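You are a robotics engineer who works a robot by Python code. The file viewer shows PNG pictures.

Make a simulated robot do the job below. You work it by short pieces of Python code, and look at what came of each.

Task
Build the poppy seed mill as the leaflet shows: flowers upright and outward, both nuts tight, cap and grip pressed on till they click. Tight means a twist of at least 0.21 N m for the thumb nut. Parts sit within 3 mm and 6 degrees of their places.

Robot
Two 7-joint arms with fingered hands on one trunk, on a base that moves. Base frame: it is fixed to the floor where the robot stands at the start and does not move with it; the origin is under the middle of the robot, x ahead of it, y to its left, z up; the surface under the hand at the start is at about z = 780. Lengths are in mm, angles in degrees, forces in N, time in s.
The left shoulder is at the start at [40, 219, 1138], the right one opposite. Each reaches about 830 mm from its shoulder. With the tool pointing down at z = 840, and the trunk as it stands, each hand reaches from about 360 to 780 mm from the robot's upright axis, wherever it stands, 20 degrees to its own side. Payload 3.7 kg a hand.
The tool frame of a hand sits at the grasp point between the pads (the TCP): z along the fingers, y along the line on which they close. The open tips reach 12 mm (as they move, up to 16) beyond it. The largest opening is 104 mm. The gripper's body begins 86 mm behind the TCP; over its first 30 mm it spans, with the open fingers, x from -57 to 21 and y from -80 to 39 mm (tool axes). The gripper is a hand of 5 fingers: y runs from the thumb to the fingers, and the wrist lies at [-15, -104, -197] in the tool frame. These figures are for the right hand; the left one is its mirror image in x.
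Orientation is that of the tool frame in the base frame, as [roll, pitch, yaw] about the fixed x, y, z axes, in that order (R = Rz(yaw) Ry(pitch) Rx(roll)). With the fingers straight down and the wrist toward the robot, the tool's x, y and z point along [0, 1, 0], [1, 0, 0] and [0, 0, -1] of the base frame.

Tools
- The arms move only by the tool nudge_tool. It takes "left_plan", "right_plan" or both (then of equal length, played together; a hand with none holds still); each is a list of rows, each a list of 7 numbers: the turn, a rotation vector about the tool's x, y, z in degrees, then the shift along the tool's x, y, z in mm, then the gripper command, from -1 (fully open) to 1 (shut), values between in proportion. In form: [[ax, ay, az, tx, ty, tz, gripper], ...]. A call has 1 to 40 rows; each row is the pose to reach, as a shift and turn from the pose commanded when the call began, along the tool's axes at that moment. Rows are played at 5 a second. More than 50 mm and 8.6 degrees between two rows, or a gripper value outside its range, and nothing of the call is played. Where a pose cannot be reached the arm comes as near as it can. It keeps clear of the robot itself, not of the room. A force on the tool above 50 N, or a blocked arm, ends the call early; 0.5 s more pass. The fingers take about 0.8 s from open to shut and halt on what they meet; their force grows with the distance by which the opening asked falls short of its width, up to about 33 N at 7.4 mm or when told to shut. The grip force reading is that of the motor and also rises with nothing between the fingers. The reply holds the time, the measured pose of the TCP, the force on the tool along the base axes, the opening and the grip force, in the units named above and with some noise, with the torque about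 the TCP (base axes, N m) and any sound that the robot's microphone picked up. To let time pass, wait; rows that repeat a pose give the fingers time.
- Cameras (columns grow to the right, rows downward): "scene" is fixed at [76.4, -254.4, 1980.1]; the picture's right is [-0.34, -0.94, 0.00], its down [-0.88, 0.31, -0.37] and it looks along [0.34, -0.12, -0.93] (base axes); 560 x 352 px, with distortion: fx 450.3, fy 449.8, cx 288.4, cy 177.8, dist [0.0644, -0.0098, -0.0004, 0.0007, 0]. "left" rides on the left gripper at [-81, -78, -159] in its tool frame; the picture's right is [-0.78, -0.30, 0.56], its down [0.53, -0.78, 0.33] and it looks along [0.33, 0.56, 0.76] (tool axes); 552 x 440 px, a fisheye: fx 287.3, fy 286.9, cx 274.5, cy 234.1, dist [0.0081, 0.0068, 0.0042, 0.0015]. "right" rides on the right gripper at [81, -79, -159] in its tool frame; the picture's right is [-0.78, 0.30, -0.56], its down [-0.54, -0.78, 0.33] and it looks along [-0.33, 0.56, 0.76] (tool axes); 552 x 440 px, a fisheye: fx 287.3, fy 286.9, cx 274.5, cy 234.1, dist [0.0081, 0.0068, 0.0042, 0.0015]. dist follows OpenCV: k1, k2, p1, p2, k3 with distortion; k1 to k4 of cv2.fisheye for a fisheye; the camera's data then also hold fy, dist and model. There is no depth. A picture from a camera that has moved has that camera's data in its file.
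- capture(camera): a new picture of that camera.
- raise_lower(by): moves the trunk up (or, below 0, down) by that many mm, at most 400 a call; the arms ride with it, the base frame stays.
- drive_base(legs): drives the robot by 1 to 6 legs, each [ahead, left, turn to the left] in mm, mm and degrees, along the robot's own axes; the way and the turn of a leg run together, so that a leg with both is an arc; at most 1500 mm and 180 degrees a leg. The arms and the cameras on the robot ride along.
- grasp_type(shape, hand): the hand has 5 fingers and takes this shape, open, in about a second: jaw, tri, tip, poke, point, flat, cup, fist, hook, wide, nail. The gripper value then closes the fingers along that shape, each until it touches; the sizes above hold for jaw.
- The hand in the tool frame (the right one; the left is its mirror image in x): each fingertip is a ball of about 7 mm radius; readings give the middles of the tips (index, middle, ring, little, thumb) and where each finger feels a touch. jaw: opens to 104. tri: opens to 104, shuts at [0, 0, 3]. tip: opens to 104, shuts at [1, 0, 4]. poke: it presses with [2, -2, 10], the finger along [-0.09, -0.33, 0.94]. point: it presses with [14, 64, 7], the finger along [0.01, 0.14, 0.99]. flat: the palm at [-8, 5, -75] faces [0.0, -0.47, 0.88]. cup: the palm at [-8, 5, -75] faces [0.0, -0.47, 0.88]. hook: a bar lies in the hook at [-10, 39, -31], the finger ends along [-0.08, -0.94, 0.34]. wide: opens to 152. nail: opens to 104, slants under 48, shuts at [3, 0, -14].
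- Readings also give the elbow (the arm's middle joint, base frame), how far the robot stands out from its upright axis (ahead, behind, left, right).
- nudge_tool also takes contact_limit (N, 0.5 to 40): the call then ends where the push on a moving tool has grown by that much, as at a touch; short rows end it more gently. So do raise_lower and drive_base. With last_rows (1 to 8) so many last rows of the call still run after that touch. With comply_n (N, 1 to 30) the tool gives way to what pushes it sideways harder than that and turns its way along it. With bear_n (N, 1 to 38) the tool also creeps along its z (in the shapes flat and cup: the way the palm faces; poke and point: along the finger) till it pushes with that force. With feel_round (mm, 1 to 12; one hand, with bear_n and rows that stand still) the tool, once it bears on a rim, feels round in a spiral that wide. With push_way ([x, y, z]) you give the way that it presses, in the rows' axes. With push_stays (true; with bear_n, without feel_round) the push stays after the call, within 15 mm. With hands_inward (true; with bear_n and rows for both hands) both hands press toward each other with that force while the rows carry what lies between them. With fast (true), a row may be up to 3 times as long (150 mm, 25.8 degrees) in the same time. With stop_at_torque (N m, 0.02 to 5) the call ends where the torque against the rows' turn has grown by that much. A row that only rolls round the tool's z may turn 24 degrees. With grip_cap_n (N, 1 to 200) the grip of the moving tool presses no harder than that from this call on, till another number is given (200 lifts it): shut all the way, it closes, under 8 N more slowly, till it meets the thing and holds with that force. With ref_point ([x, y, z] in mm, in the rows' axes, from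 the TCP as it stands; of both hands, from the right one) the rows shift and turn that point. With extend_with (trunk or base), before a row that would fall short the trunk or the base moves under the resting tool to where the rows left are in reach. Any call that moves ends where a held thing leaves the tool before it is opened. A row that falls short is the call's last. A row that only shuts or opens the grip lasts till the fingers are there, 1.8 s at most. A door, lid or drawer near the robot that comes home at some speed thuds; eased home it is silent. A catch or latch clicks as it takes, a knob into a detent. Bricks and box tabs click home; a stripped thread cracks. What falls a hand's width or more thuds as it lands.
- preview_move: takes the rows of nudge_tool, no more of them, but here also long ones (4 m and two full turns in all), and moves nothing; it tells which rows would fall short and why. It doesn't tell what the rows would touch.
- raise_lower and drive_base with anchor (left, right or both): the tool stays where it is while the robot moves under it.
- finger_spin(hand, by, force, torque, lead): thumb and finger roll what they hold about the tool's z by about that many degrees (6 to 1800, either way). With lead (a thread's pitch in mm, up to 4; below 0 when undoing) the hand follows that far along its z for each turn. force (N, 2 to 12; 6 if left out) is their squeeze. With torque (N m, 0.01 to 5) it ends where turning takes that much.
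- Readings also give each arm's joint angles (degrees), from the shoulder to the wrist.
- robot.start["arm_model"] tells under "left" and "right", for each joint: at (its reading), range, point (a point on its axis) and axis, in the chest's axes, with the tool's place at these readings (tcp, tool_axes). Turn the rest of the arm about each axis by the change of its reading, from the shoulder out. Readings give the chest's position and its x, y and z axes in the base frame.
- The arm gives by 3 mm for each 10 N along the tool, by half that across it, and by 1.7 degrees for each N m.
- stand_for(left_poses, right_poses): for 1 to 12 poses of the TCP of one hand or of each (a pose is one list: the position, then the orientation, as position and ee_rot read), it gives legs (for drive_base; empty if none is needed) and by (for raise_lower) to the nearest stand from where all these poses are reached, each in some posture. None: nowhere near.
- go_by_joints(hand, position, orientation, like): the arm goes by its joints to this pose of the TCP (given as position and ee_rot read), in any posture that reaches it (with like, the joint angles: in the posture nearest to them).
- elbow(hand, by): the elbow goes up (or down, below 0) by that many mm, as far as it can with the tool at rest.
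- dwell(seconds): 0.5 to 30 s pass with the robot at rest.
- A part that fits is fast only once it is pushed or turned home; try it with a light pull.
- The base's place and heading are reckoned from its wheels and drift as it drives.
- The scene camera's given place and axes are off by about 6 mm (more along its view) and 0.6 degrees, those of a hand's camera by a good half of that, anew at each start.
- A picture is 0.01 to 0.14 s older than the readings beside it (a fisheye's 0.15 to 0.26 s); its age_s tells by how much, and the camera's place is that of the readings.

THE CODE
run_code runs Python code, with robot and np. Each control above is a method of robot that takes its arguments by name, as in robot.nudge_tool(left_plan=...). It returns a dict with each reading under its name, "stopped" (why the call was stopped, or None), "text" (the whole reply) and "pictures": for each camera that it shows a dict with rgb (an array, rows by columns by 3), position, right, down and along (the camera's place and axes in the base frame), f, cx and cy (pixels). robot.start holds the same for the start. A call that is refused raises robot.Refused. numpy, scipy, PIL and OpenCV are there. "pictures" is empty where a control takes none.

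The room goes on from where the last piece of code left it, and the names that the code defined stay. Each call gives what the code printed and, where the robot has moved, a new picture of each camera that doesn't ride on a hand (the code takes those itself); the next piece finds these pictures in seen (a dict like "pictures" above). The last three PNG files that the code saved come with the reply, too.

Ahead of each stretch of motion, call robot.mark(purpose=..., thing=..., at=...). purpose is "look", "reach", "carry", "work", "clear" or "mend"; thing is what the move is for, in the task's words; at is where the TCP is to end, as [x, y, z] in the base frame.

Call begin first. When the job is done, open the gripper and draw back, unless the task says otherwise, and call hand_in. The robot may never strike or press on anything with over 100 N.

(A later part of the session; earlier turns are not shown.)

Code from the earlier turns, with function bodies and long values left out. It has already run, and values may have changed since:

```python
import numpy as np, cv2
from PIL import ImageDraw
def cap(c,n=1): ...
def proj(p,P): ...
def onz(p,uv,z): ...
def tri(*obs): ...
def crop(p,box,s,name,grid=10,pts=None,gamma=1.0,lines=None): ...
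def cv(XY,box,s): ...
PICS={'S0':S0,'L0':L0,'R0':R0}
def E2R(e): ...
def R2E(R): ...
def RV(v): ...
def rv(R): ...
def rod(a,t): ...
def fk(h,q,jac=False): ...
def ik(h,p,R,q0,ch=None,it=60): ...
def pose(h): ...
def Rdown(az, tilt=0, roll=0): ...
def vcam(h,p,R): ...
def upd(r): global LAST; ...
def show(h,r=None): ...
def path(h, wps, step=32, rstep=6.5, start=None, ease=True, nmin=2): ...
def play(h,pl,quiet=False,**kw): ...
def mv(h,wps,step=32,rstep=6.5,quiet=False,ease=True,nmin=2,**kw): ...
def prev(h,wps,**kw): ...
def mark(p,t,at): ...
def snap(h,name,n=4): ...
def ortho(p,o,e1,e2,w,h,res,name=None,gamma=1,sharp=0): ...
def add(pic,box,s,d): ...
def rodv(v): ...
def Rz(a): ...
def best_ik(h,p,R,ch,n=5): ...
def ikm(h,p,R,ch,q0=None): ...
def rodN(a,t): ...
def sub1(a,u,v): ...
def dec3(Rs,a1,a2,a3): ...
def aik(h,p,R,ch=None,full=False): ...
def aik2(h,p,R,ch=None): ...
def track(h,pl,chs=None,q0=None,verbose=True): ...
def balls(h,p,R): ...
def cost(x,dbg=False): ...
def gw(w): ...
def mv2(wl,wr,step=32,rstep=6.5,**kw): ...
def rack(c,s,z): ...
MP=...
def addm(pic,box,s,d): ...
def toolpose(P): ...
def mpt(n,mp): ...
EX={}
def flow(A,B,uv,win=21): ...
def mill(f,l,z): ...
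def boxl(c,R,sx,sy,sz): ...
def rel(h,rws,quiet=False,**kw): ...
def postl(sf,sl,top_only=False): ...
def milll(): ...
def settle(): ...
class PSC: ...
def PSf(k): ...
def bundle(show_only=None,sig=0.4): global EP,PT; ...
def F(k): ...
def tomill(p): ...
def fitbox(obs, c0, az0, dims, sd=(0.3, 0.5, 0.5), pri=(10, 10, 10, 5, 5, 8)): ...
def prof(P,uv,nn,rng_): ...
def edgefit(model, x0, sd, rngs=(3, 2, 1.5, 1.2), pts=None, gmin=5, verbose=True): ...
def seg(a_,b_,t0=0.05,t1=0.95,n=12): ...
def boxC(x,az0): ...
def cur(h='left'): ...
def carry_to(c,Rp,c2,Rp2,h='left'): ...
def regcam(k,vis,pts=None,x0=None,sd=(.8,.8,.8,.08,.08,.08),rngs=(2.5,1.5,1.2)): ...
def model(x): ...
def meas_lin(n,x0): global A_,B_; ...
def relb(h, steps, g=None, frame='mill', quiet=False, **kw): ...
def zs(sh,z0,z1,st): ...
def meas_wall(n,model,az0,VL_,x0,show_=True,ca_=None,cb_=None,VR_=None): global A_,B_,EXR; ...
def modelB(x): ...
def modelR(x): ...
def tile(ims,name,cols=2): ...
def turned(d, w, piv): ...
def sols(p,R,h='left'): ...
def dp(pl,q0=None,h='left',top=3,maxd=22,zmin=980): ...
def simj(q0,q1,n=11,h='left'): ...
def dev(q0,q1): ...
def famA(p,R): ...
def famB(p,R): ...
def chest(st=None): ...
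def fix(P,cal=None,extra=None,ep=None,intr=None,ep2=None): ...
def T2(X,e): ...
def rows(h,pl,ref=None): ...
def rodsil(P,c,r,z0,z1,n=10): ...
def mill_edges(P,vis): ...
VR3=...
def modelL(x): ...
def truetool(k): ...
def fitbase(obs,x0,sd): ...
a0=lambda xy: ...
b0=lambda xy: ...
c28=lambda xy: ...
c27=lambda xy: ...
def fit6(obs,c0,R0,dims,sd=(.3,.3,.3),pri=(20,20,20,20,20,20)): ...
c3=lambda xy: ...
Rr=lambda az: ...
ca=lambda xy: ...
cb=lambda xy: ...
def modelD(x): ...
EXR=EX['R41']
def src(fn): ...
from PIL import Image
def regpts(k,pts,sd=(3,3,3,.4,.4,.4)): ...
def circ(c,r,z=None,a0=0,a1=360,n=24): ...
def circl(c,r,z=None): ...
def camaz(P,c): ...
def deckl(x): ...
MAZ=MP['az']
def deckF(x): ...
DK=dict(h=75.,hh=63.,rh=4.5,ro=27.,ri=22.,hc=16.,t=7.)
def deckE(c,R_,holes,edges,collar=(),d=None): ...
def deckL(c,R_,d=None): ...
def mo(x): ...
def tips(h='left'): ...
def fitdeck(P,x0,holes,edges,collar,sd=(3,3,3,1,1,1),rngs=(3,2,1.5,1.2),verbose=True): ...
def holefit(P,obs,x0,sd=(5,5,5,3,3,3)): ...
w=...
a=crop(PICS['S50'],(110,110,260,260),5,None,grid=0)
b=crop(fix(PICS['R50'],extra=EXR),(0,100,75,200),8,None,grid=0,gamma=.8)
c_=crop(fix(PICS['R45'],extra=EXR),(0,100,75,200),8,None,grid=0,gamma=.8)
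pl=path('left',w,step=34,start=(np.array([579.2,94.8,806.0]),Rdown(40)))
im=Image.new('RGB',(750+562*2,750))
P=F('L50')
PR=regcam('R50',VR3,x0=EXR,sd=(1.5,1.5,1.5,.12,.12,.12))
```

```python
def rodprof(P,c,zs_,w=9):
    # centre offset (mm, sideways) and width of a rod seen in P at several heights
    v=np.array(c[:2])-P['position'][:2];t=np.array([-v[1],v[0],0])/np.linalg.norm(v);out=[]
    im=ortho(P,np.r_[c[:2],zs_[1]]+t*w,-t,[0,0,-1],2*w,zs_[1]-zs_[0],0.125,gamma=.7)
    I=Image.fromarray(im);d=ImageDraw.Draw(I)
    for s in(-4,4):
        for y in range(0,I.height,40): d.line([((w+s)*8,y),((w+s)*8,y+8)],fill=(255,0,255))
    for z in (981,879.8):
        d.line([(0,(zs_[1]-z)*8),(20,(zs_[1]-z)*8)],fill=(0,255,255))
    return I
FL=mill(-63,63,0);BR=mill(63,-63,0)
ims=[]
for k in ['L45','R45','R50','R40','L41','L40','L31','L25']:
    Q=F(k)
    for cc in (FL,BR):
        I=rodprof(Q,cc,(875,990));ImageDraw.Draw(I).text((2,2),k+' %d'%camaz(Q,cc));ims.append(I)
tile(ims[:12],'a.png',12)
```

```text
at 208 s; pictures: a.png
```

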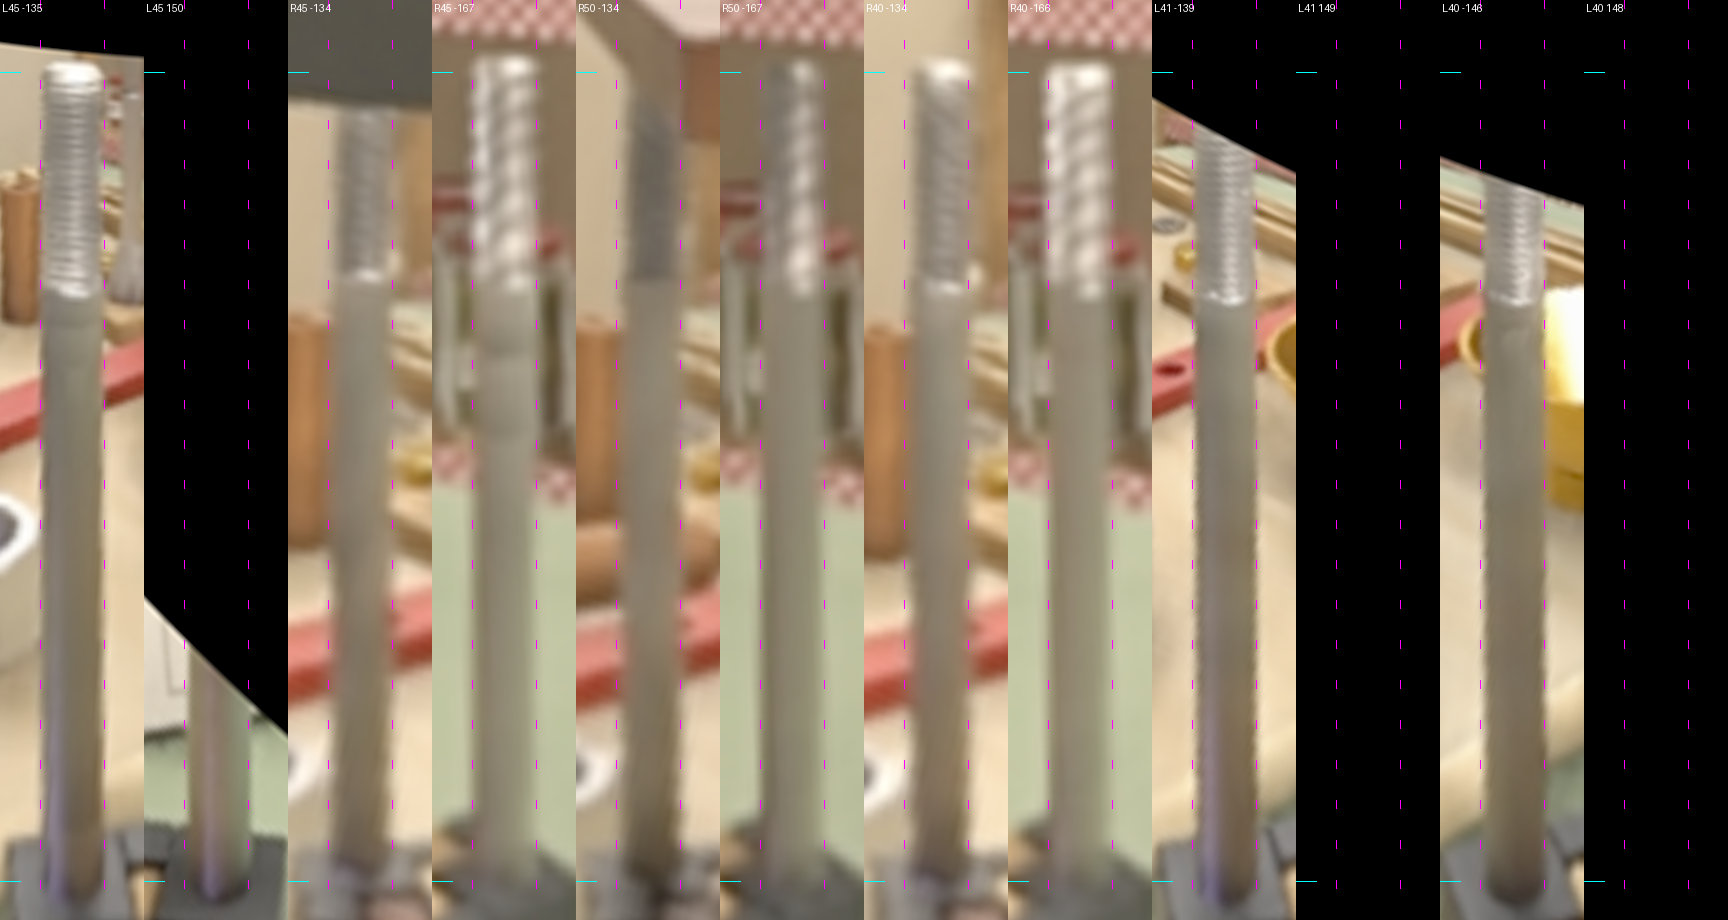

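```python
bL=(340,215,470,425);bR=(0,55,230,135)
mpL={'(-rr,-rr,zn)':(485,375),'(-hp,-hp,zp)':(688,403),'(-hp,hp,zp)':(298,1150),'(-po,po,zq)':(163,1102),'(-pi,po,zq)':(128,1082),'(-po,po,zp)':(195,1085),'(-po,-po,zp)':(577,447),'(-po,-pi,zp)':(540,548)}
mpL={k:cv(v,bL,6) for k,v in mpL.items()}
h=DK['h'];t=7.
# deck frame = mill frame here: (f,l)
dpR=[((-h,h,0),(36,201)),((-h,h,-t),(40,248)),((-h,-h,0),(172,293)),((-h,-h,-t),(182,380)),((h,-h,0),(1484,178)),((h,-h,-t),(1486,232)),((-63,-63,0),(285,248)),((-63,63,0),(123,184)),((63,-63,0),(1348,160))]
dpR=[(X,cv(v,bR,7)) for X,v in dpR]
def dk(x): return mill(*x[:3]),Rz(MAZ+x[3])@rodv([x[4],x[5],0])
VR4=['Rzt','Rzp',('Fzt',0.05,0.7),'BRoo','FRio',('FRoi',0.1,0.9),('rodBR',890,950),('rodFL',885,972),('BLio',0.75,0.97),'FLoi']
def jointdeck(kl,kr,x0,mpL,dpR,vl=(),rngs=(3,2,1.5,1.2),vr=VR4):
    PL,PR_=PICS[kl],PICS[kr]
    for P in(PL,PR_): P['fl']=(P['rgb'].astype(np.float32)/255)**0.7*255
    ER=mill_edges(PR_,vr);EL=mill_edges(PL,list(vl)) if vl else []
    def parts(x): return dk(x[:6]),fix(PL,extra=x[6:12]),fix(PR_,extra=x[12:18]),dict(DK,h=x[18]),x[19]
    def mo(x):
        (c,R_),QL,QR,d,t=parts(x);T=lambda X:c+np.asarray(X)@R_.T;h=d['h']
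        E=[(QL,e) for e in deckE(c,R_,[(1,-1),(-1,-1),(-1,1)],[((1,-1),(-1,-1),.05,.95),((-1,1),(1,1),.03,.15)],[('ri',1,-250,70)],d)]
        E+=[(QR,T(seg([-h,-h,z],[h,-h,z],.03,.97,16))) for z in(0,-t)]+[(QR,T(seg([-h,-h,z],[-h,h,z],.1,.9,6))) for z in(0,)]
        return E+[(QR,e) for e in ER]+[(QL,e) for e in EL]
    def pp(x):
        (c,R_),QL,QR,d,t=parts(x);sc=lambda X:np.array([v if abs(v)<70 else np.sign(v)*d['h'] for v in X[:2]]+[-t if X[2] else 0])
        return [(QL,mpt('m:'+n,MP),uv) for n,uv in mpL.items()]+[(QR,c+R_@sc(X),uv) for X,uv in dpR]
    x=edgefit(mo,x0,[5,5,5,2,2,2,2.5,2.5,3,.2,.2,.2,1.5,1.5,1.5,.15,.15,.15,.3,1],rngs=rngs,pts=pp)
    EX[kl]=x[6:12];EX[kr]=x[12:18];print([np.round(proj(P,X)[0]-uv,1).tolist() for P,X,uv in pp(x)])
    c,R_=dk(x[:6])
    for n,a,b in(('FL',-63,63),('BR',63,-63)): print(n,'hole bottom - rod top',tomill(c+R_@[a,b,-x[19]])-[a,b,981])
    return x
xj=jointdeck('L50','R50',np.r_[-1,-1,1000.5,0,0,0,0,0,-3,0,0,0,EX['R50'],75.7,7],mpL,dpR,rngs=(4,3,2,1.5,1.2))
c,R_=dk(xj)
crop(F('L50'),(230,165,470,440),4,'a.png',grid=0,gamma=0.65,lines=milll()+deckL(c,R_))
crop(F('R50'),bR,7,'b.png',grid=0,gamma=0.7,lines=milll()+deckL(c,R_))
```

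```text
x [  -1.19    0.47 1001.22   -0.35    0.31   -0.52    0.13   -1.14   -0.75    0.23   -0.11    0.09   -0.35    1.01    0.18    0.17    0.12    0.27   75.79
    7.54] sd [0.28 0.45 0.39 0.12 0.15 0.11 0.7  0.73 0.46 0.13 0.12 0.11 0.38 0.66 0.48 0.1  0.08 0.08 0.13 0.13]
  edge res ['-0.2/0.4/12', '0.1/0.4/12', '0.2/0.3/12', '-0.0/0.2/14', '-0.1/0.5/14', '0.1/0.5/12', '0.0/0.2/16', '-0.0/0.3/16', '0.0/0.1/6', '-0.2/0.1/12', '0.2/0.1/12', '-0.4/0.7/12', '0.1/0.2/12', '0.3/0.1/12', '-1.0/0.6/10', '-0.6/0.6/5', '-0.3/0.2/12', '0.0/0.8/10', '-0.1/0.1/10', '-0.0/0.4/10', '0.4/0.4/10']
[[0.4, 0.3], [0.1, 0.1], [0.2, 0.0], [-0.1, -0.3], [-10.9, -7.6], [12.8, -8.4], [-0.2, 0.8], [-0.9, -0.7], [-0.3, -0.8], [-0.2, -0.0], [0.2, -0.4], [-0.1, -0.1], [1.2, -0.2], [-0.2, 0.4], [0.6, 0.7], [0.8, 0.1], [-0.1, 0.5]]
FL hole bottom - rod top [-0.74  0.9  12.45]
BR hole bottom - rod top [-1.52  0.13 12.92]
at 208 s; pictures: a.png, b.png
```

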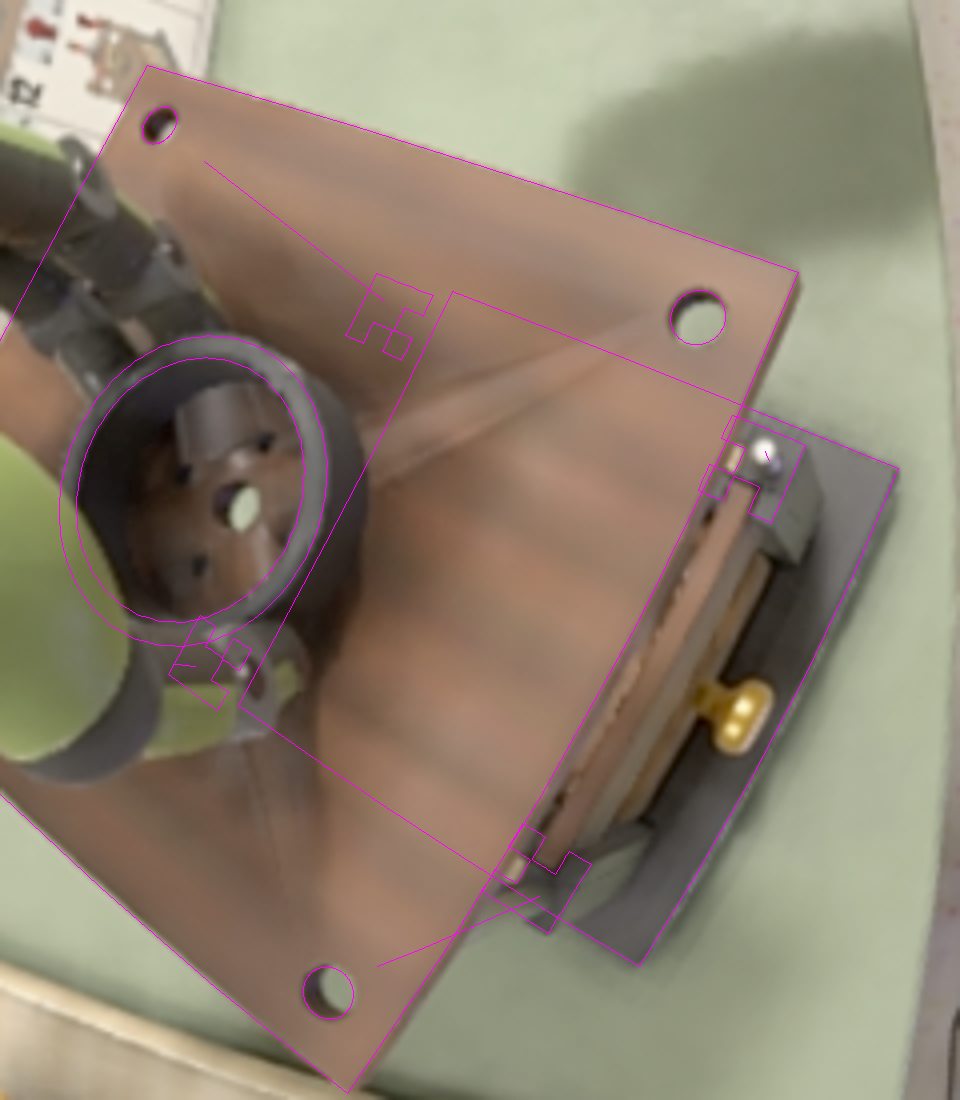

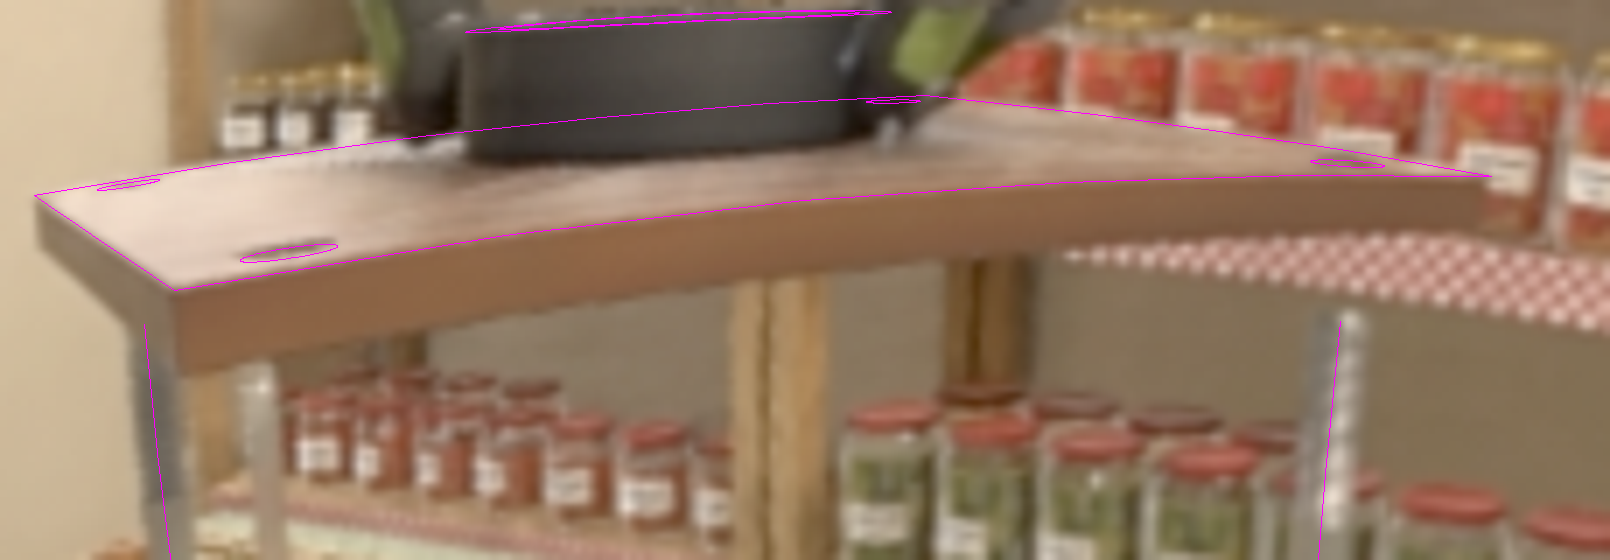

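```python
mark('carry','deck (top plate with collar)',mill(0,0,900))
wv=np.array([-.3,.5,.35]);piv=[0,0,-16]
relb('left',[turned([.6,-.25,-5],wv/2,piv),turned([1.15,-.5,-10.7],wv,piv)]);settle();show('left')
snap('left','L51',6);snap('right','R51',6)
def trackpts(k0,k1,uvs,pred,w=7):
    # follow picture points from k0 to k1 by template matching about predicted places
    out=[]
    A=PICS[k0]['rgb'].astype(np.float32);B=PICS[k1]['rgb'].astype(np.float32)
    for uv,pr in zip(uvs,pred):
        S=4;Ta=cv2.resize(cv2.getRectSubPix(A,(2*w+1,2*w+1),tuple(map(float,uv))),None,fx=S,fy=S,interpolation=cv2.INTER_CUBIC)
        Tb=cv2.resize(cv2.getRectSubPix(B,(2*w+9,2*w+9),tuple(map(float,pr))),None,fx=S,fy=S,interpolation=cv2.INTER_CUBIC)
        m=cv2.matchTemplate(Tb,Ta,cv2.TM_CCOEFF_NORMED);j,i=np.unravel_index(m.argmax(),m.shape);out.append(np.array(pr)+np.array([i,j])/S-4)
    return out
crop(F('L51'),bL,6,'a.png',grid=0,gamma=0.65)
crop(F('R51'),(0,65,230,145),7,'b.png',grid=0,gamma=0.7)
crop(F('L51'),(295,395,335,435),16,'c.png',grid=0,gamma=0.7)
```

```text
t 209.2 stop None | left [409.2, -474.5, 1004.7] [179.7, 0.6, 16.5] F [0.0, 0.1, -1.5] T [0.0, 0.0, 0.0] w 42.9 gf 21.9
    left_touch : [[-7.3, 25.3, 4.0], [8.2, 25.5, 4.8], None, None, [0.1, -28.4, 2.7]]
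    left joints allow a turn about the tool's z of : [20.0, -120.0]
t 209.7 stop None | left [409.6, -474.1, 1003.0] [179.7, 0.5, 16.5] F [-0.4, -0.5, -2.4] T [0.01, 0.0, 0.04] w 42.9 gf 21.6
    left_mean force : [-0.46, 0.08, -1.45]
    left_touch : [[-7.9, 25.0, 4.3], [9.0, 25.6, 3.4], None, None, [-0.9, -27.7, 2.5]]
    right_mean force : [-0.28, -0.01, 0.15]
at 210 s; pictures: scene, a.png, b.png, c.png
```

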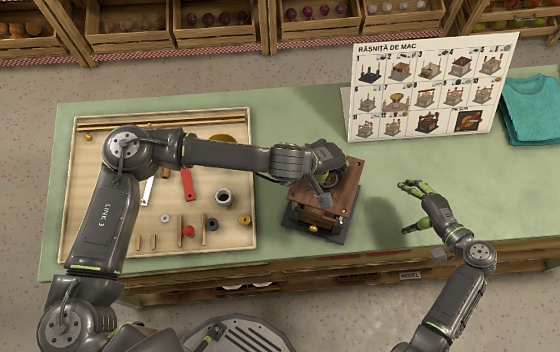

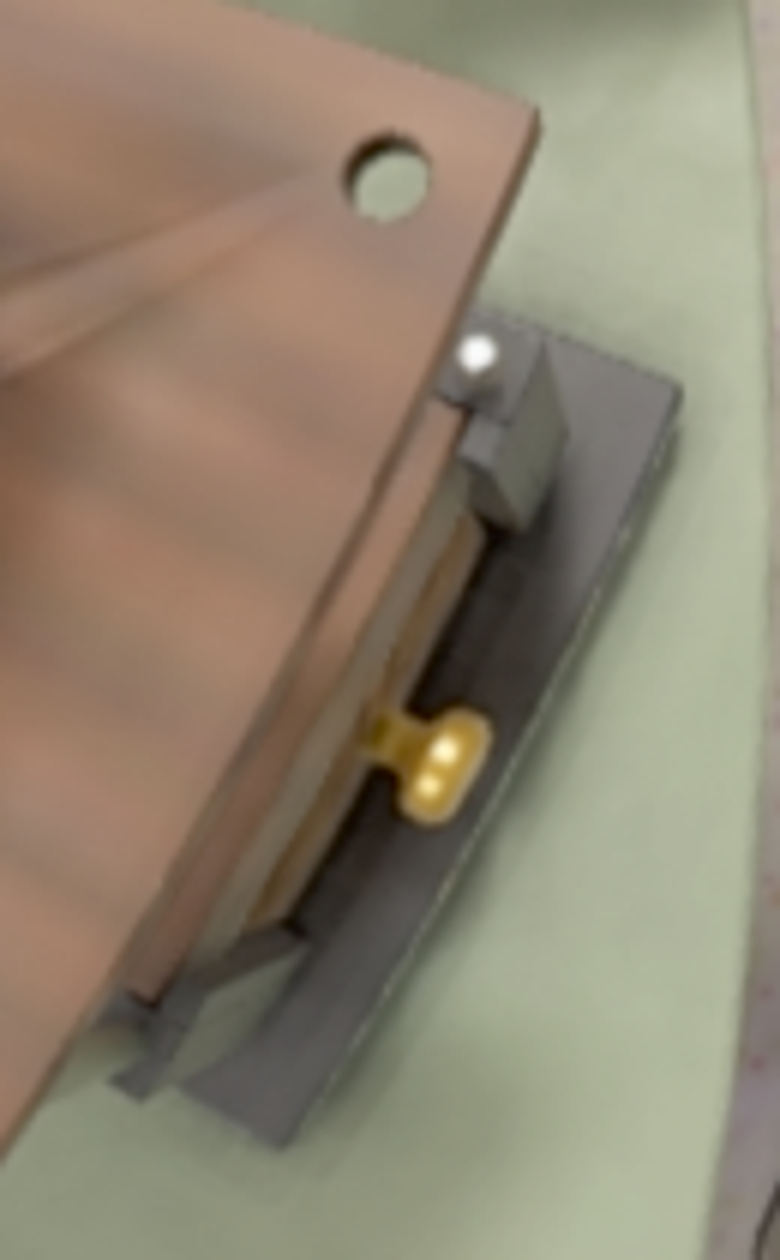

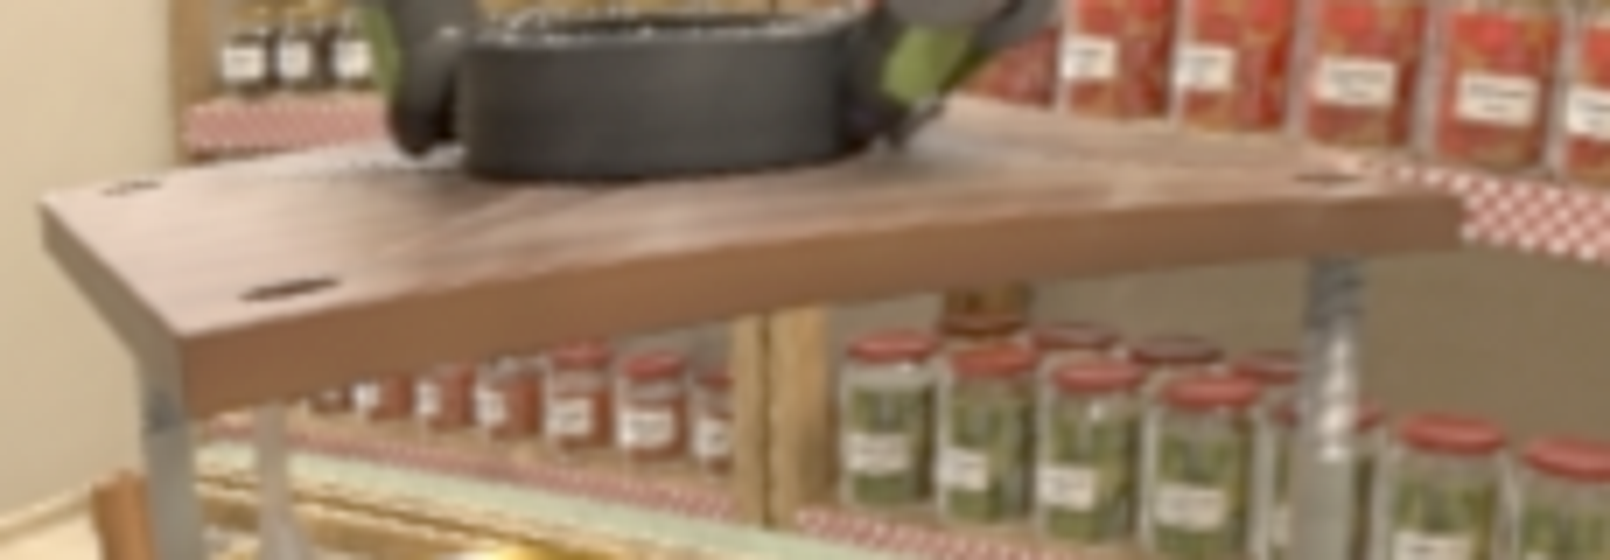

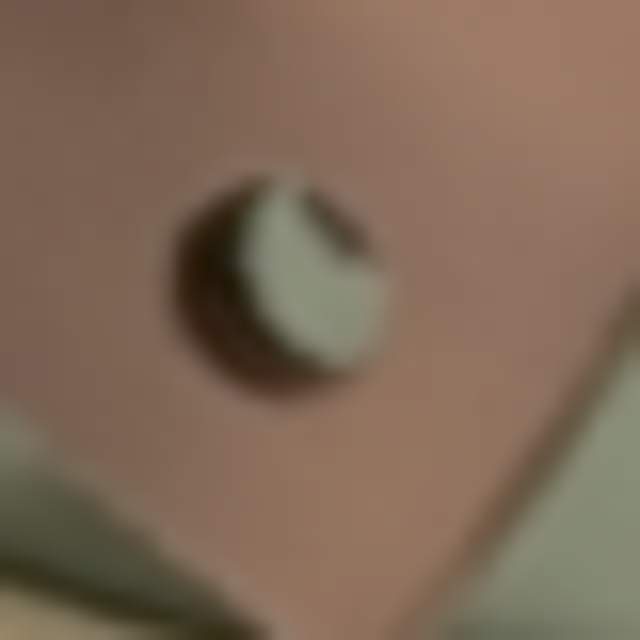

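```python
mpL={'(-rr,-rr,zn)':(477,352),'(-hp,-hp,zp)':(682,387),'(-hp,hp,zp)':(283,1150),'(-po,po,zq)':(142,1102),'(-po,-pi,zp)':(523,533)}
mpL={k:cv(v,bL,6) for k,v in mpL.items()}
bR2=(0,65,230,145)
dpR=[((-h,h,0),(40,202)),((-h,h,-t),(44,248)),((-h,-h,0),(182,338)),((-h,-h,-t),(192,420)),((h,-h,0),(1462,194)),((h,-h,-t),(1463,248)),((-63,-63,0),(290,290)),((-63,63,0),(132,187)),((63,-63,0),(1328,178))]
dpR=[(X,cv(v,bR2,7)) for X,v in dpR]
VR5=['Rzt','Rzp',('Fzt',0.05,0.7),'BRoo',('FRoi',0.1,0.9),('rodBR',890,970),('rodFL',885,952),('BLio',0.75,0.97),'FLoi']
xj=jointdeck('L51','R51',np.r_[0,0,990,0,0,0,0,0,0,0,0,0,EX['R50'],75.8,7.5],mpL,dpR,rngs=(4,3,2,1.5,1.2),vr=VR5)
c,R_=dk(xj);DK.update(t=7.5)
def holeL(c,R_): return [c+circl([a*63,b*63,-7.5],4.6)@R_.T for a,b in((-1,1),(1,-1),(-1,-1))]
RT=[circl(mill(-63,63,981),3.8),circl(mill(63,-63,981),3.8)]
P=F('L51')
ims=[crop(P,b_,16,None,grid=0,gamma=0.7,lines=L_) for b_ in((295,395,335,435),(250,177,290,217),(384,224,424,264)) for L_ in (None,deckL(c,R_)+holeL(c,R_)+RT)]
tile([ims[i] for i in(0,2,4,1,3,5)],'c.png',3)
```

```text
x [ -1.24   2.11 990.27  -0.21   0.19   0.07   0.3   -0.19  -1.02   0.17   0.03  -0.02  -0.13   0.88   0.19   0.2    0.08   0.24  75.77   7.45] sd [0.26 0.44 0.4  0.12 0.15 0.11 0.68 0.72 0.46 0.13 0.12 0.11 0.4  0.66 0.51 0.09 0.09 0.08 0.12 0.14]
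  edge res ['-0.3/0.1/11', '0.0/0.4/12', '0.1/0.4/12', '-0.0/0.2/14', '-0.1/0.5/14', '-0.0/0.4/11', '0.1/0.2/16', '0.0/0.5/16', '0.0/0.1/6', '-0.2/0.1/12', '0.3/0.1/12', '0.3/0.4/12', '0.2/0.1/12', '-1.2/0.1/9', '-0.4/0.4/8', '-0.3/0.3/12', '0.1/0.5/9', '0.0/0.4/10', '0.1/0.2/10', '0.1/0.3/10']
[[0.3, 0.4], [-0.0, -0.1], [-0.1, 0.0], [-0.0, -0.4], [0.3, -0.6], [-0.3, -0.6], [-0.1, 0.1], [0.0, -0.1], [-0.1, 0.3], [1.4, 0.2], [0.2, 0.5], [0.5, 0.4], [-0.1, 0.3], [0.2, 0.6]]
FL hole bottom - rod top [-1.02  2.37  2.12]
BR hole bottom - rod top [-1.48  1.9   1.54]
at 210 s; pictures: c.png
```

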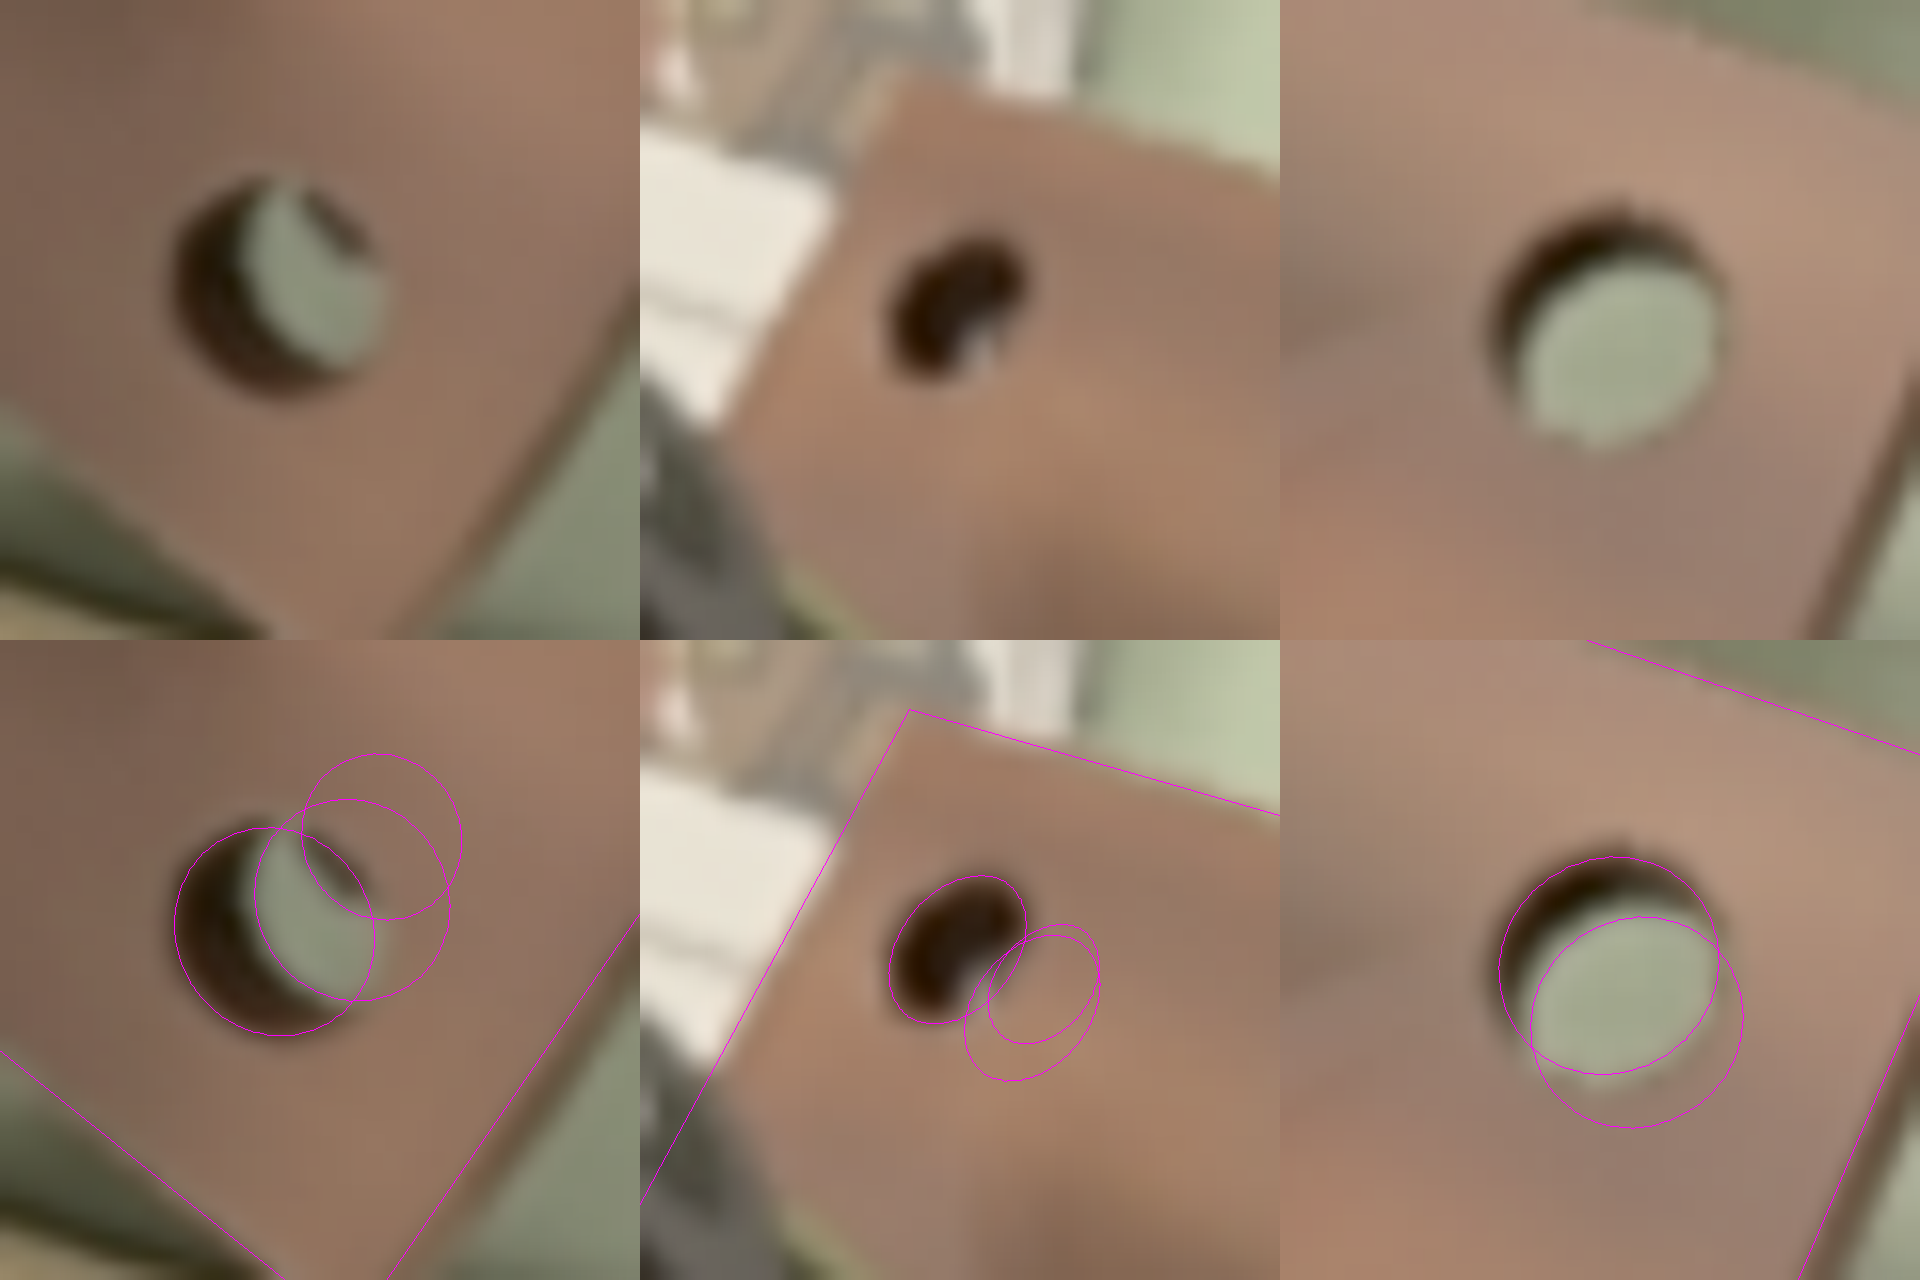

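```python
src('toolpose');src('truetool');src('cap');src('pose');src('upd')
for k in ['L46','L47','L48','L49','L50','L51','R45','R50','R51']:
    P=PICS[k];tp=toolpose(P);print(k,'cam-derived',tp[0].round(2),'read',P['tool'][0],'chest',P['st'].get('chest position'),P['st'].get('robot x, y, heading'))
r=robot.capture(camera='left');print(r['text'][:600]);print(r['pictures']['left'].keys())
for i in range(3): r=robot.capture(camera='left');print(r['pictures']['left']['position'],r.get('left_position'),r.get('t'))
```

```text
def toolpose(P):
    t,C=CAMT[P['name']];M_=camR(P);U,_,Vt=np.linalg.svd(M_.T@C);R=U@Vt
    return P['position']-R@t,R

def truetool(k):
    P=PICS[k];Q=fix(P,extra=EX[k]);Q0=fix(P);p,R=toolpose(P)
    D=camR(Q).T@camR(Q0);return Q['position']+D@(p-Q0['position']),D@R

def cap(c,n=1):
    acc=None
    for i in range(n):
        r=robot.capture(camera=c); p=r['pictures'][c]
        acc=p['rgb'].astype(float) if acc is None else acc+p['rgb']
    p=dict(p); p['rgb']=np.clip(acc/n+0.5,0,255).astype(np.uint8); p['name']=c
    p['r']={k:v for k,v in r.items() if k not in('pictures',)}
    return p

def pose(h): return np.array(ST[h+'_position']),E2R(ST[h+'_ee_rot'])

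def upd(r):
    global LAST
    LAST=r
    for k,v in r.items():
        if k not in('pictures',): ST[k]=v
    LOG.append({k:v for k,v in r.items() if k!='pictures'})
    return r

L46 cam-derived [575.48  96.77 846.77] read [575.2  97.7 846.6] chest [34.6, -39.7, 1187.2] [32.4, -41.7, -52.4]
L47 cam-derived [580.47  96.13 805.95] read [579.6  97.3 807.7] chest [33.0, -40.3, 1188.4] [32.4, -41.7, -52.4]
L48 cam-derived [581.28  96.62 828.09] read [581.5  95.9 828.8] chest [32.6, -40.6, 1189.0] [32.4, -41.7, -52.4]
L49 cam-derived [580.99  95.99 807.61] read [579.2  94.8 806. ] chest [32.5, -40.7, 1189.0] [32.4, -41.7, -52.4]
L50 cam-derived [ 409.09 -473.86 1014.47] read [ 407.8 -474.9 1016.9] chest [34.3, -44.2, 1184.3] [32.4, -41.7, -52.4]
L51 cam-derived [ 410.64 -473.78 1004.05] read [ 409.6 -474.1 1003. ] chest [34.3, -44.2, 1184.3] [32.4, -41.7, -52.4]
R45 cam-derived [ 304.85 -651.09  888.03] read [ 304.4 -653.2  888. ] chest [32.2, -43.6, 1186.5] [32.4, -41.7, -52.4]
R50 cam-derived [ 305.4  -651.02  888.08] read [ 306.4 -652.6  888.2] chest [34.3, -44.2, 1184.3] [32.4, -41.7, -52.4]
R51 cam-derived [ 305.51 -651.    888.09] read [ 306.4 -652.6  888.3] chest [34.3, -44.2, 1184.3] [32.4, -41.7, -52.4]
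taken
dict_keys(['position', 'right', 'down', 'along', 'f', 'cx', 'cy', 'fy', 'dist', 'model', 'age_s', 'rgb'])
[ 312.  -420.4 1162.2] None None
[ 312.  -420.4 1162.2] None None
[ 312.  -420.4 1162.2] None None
at 210 s; pictures: none, as the robot has not moved
```

```python
def tp(h='left'):
    P=cap(h,1);return toolpose(P)
def mv_mill(d): return Rz(-MAZ)@np.array(d)
p0,R0_=tp()
relb('left',[turned([1.25,-2.1,-.3],np.array([-.15,0,.2]),piv)]*2)
p1,R1_=tp();print('moved',mv_mill(p1-p0),mv_mill(rv(R1_@R0_.T)))
settle();p1,R1_=tp();print('moved',mv_mill(p1-p0),mv_mill(rv(R1_@R0_.T)))
snap('left','L52',6);snap('right','R52',6)
def follow(k0,k1,mpL,dpR,kr0,kr1):
    Q0,Q1=fix(PICS[k0],extra=EX[k0]),fix(PICS[k1],extra=EX[k0]);n=list(mpL)
    pr=[mpL[k]+proj(Q1,mpt('m:'+k,MP))[0]-proj(Q0,mpt('m:'+k,MP))[0] for k in n]
    m2=dict(zip(n,trackpts(k0,k1,[mpL[k] for k in n],pr,w=4)))
    d2=list(zip([X for X,_ in dpR],trackpts(kr0,kr1,[u for _,u in dpR],[u for _,u in dpR],w=4)))
    return m2,d2
mpL2,dpR2=follow('L51','L52',mpL,dpR,'R51','R52')
xj2=jointdeck('L52','R52',np.r_[0,0,990,0,0,0,EX['L51'],EX['R51'],75.8,7.5],mpL2,dpR2,rngs=(3,2,1.5,1.2),vr=VR5)
c,R_=dk(xj2);P=F('L52')
ims=[crop(P,b_,16,None,grid=0,gamma=0.7,lines=L_) for b_ in((295,395,335,435),(250,177,290,217)) for L_ in (None,deckL(c,R_)+holeL(c,R_)+RT)]
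tile(ims,'c.png',2)
```

```text
t 210.3 stop None | left [409.7, -476.3, 1004.3] [179.9, 0.5, 17.0] F [0.4, 0.4, -1.3] T [-0.01, 0.04, 0.0] w 42.9 gf 21.9
    left_touch : [[-7.7, 25.2, 3.4], [7.6, 25.5, 4.0], None, None, [-0.4, -28.0, 3.4]]
    left joints allow a turn about the tool's z of : [20.0, -120.0]
moved [ 1.1  -2.25  0.67] [-0.02  0.12  0.52]
moved [ 1.15 -2.13  0.69] [-0.02  0.11  0.51]
x [ -0.25  -0.19 990.49   0.1   -0.07   0.39   0.23   0.5   -0.71   0.22  -0.    -0.03   0.05   0.63   0.6    0.17   0.02   0.2   75.73   7.46] sd [0.27 0.47 0.4  0.13 0.15 0.11 0.69 0.75 0.47 0.13 0.12 0.12 0.39 0.65 0.51 0.09 0.09 0.08 0.12 0.14]
  edge res ['-0.2/0.5/12', '0.1/0.5/12', '0.2/0.3/12', '0.0/0.2/14', '-0.0/0.4/14', '0.2/0.6/12', '-0.0/0.3/16', '0.0/0.3/16', '0.1/0.1/6', '-0.2/0.1/12', '0.3/0.1/12', '0.4/0.4/12', '0.1/0.1/12', '-1.0/0.6/11', '-0.3/0.5/9', '-0.3/0.2/12', '-0.0/0.5/10', '-0.0/0.2/10', '0.1/0.2/10', '0.1/0.4/10']
[[-0.0, 0.6], [-0.1, 0.1], [0.2, 0.2], [0.1, -0.3], [-0.1, -0.4], [-0.5, -0.7], [-0.2, 0.3], [0.0, -0.1], [1.5, -1.0], [0.2, -0.3], [-0.8, 0.1], [0.2, 0.4], [0.6, -0.0], [2.6, 0.6]]
FL hole bottom - rod top [-0.41 -0.31  2.39]
BR hole bottom - rod top [-0.2  -0.09  1.67]
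at 211 s; pictures: scene, c.png
```

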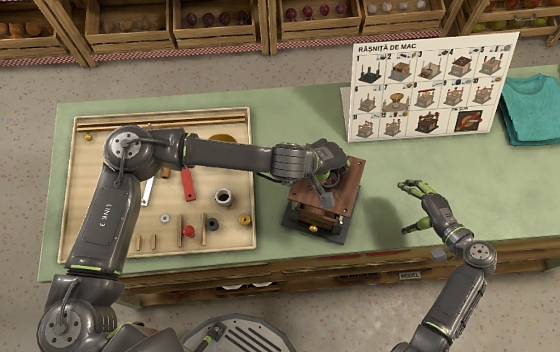

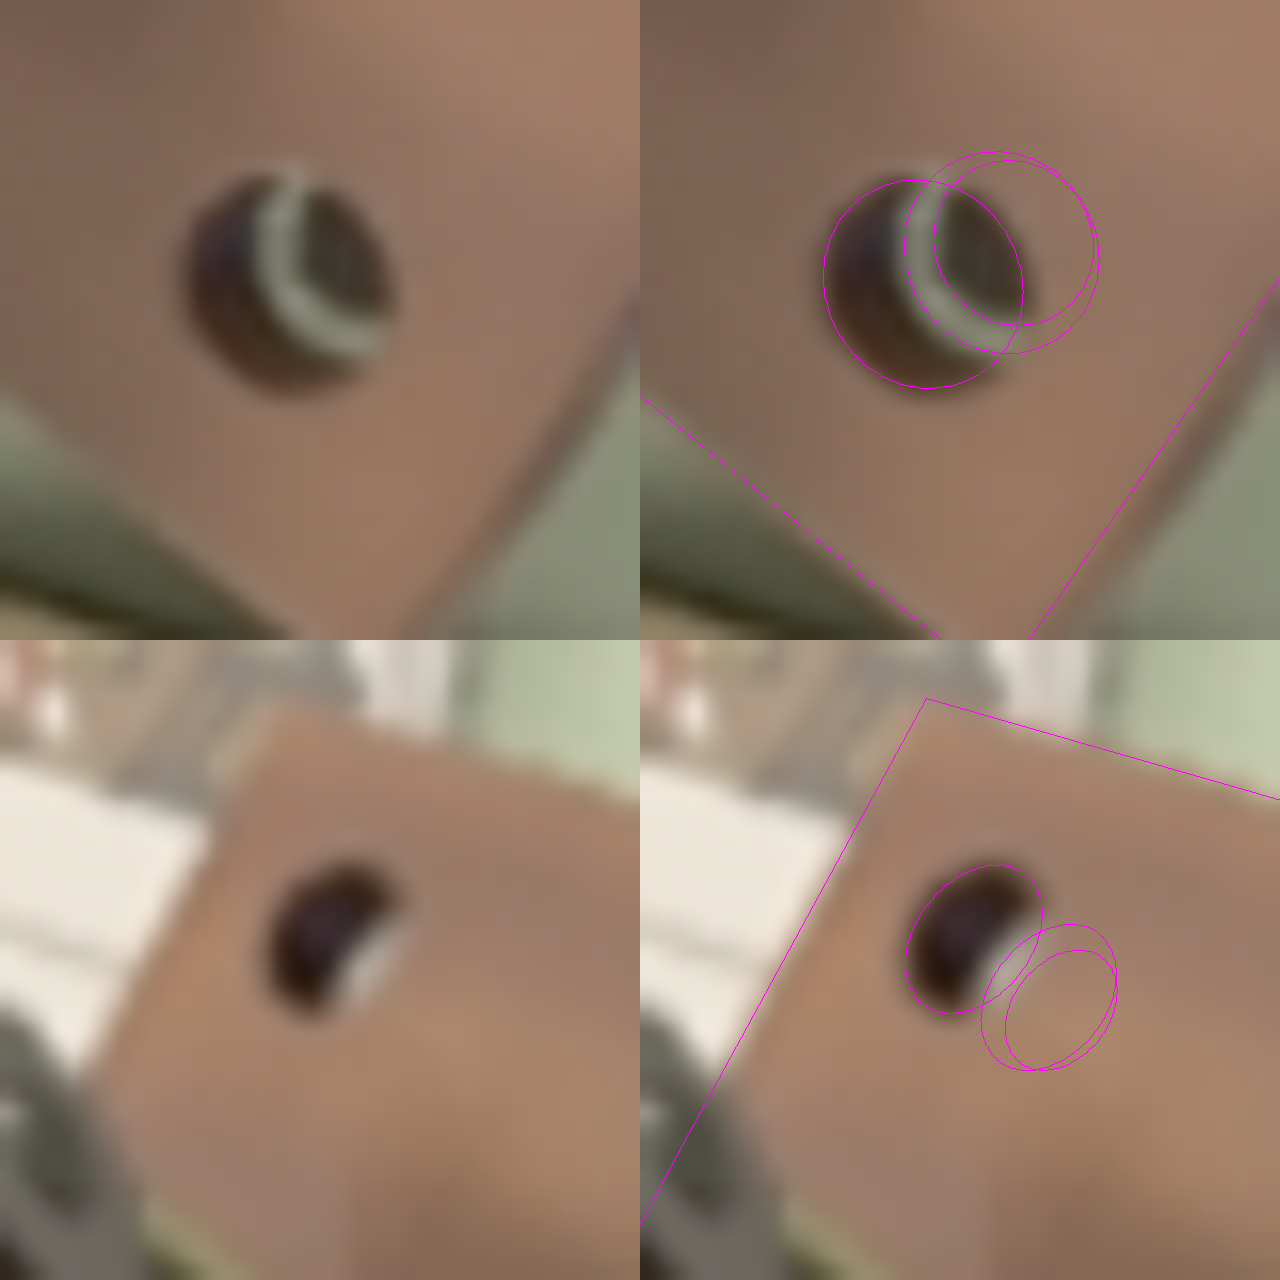

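```python
p0,R0_=tp()
r=relb('left',zs((.25,.15),0,-14,2),contact_limit=3)
p1,R1_=tp();print('moved',mv_mill(p1-p0),mv_mill(rv(R1_@R0_.T)))
settle();show('left');snap('left','L53',4);snap('right','R53',4);P=F('L53')
ims=[crop(P,b_,12,None,grid=0,gamma=0.7) for b_ in((295,395,335,435),(250,177,290,217))]
tile(ims,'c.png',2)
crop(F('R53'),(0,65,230,175),6,'b.png',grid=0,gamma=0.7)
```

```text
t 212.7 stop None | left [411.1, -475.4, 991.0] [179.9, 0.5, 17.0] F [-0.6, 1.0, -2.0] T [0.02, -0.02, -0.03] w 42.8 gf 22.1
    left_touch : [[-8.8, 24.8, 3.9], [7.5, 24.7, 3.5], None, None, [-1.2, -27.6, 2.8]]
    left joints allow a turn about the tool's z of : [20.0, -120.0]
moved [ -0.16   0.01 -14.54] [-0.03  0.07 -0.14]
t 213.2 stop None | left [411.1, -475.4, 990.8] [179.9, 0.5, 16.9] F [1.0, 1.4, -1.6] T [0.04, -0.03, -0.05] w 42.8 gf 22.1
    left_mean force : [0.84, 0.42, -1.46]
    left_touch : [[-8.3, 25.3, 3.5], [7.1, 24.6, 4.1], None, None, [-1.3, -27.7, 2.6]]
    right_mean force : [0.01, 0.04, -0.17]
at 213 s; pictures: scene, c.png, b.png
```

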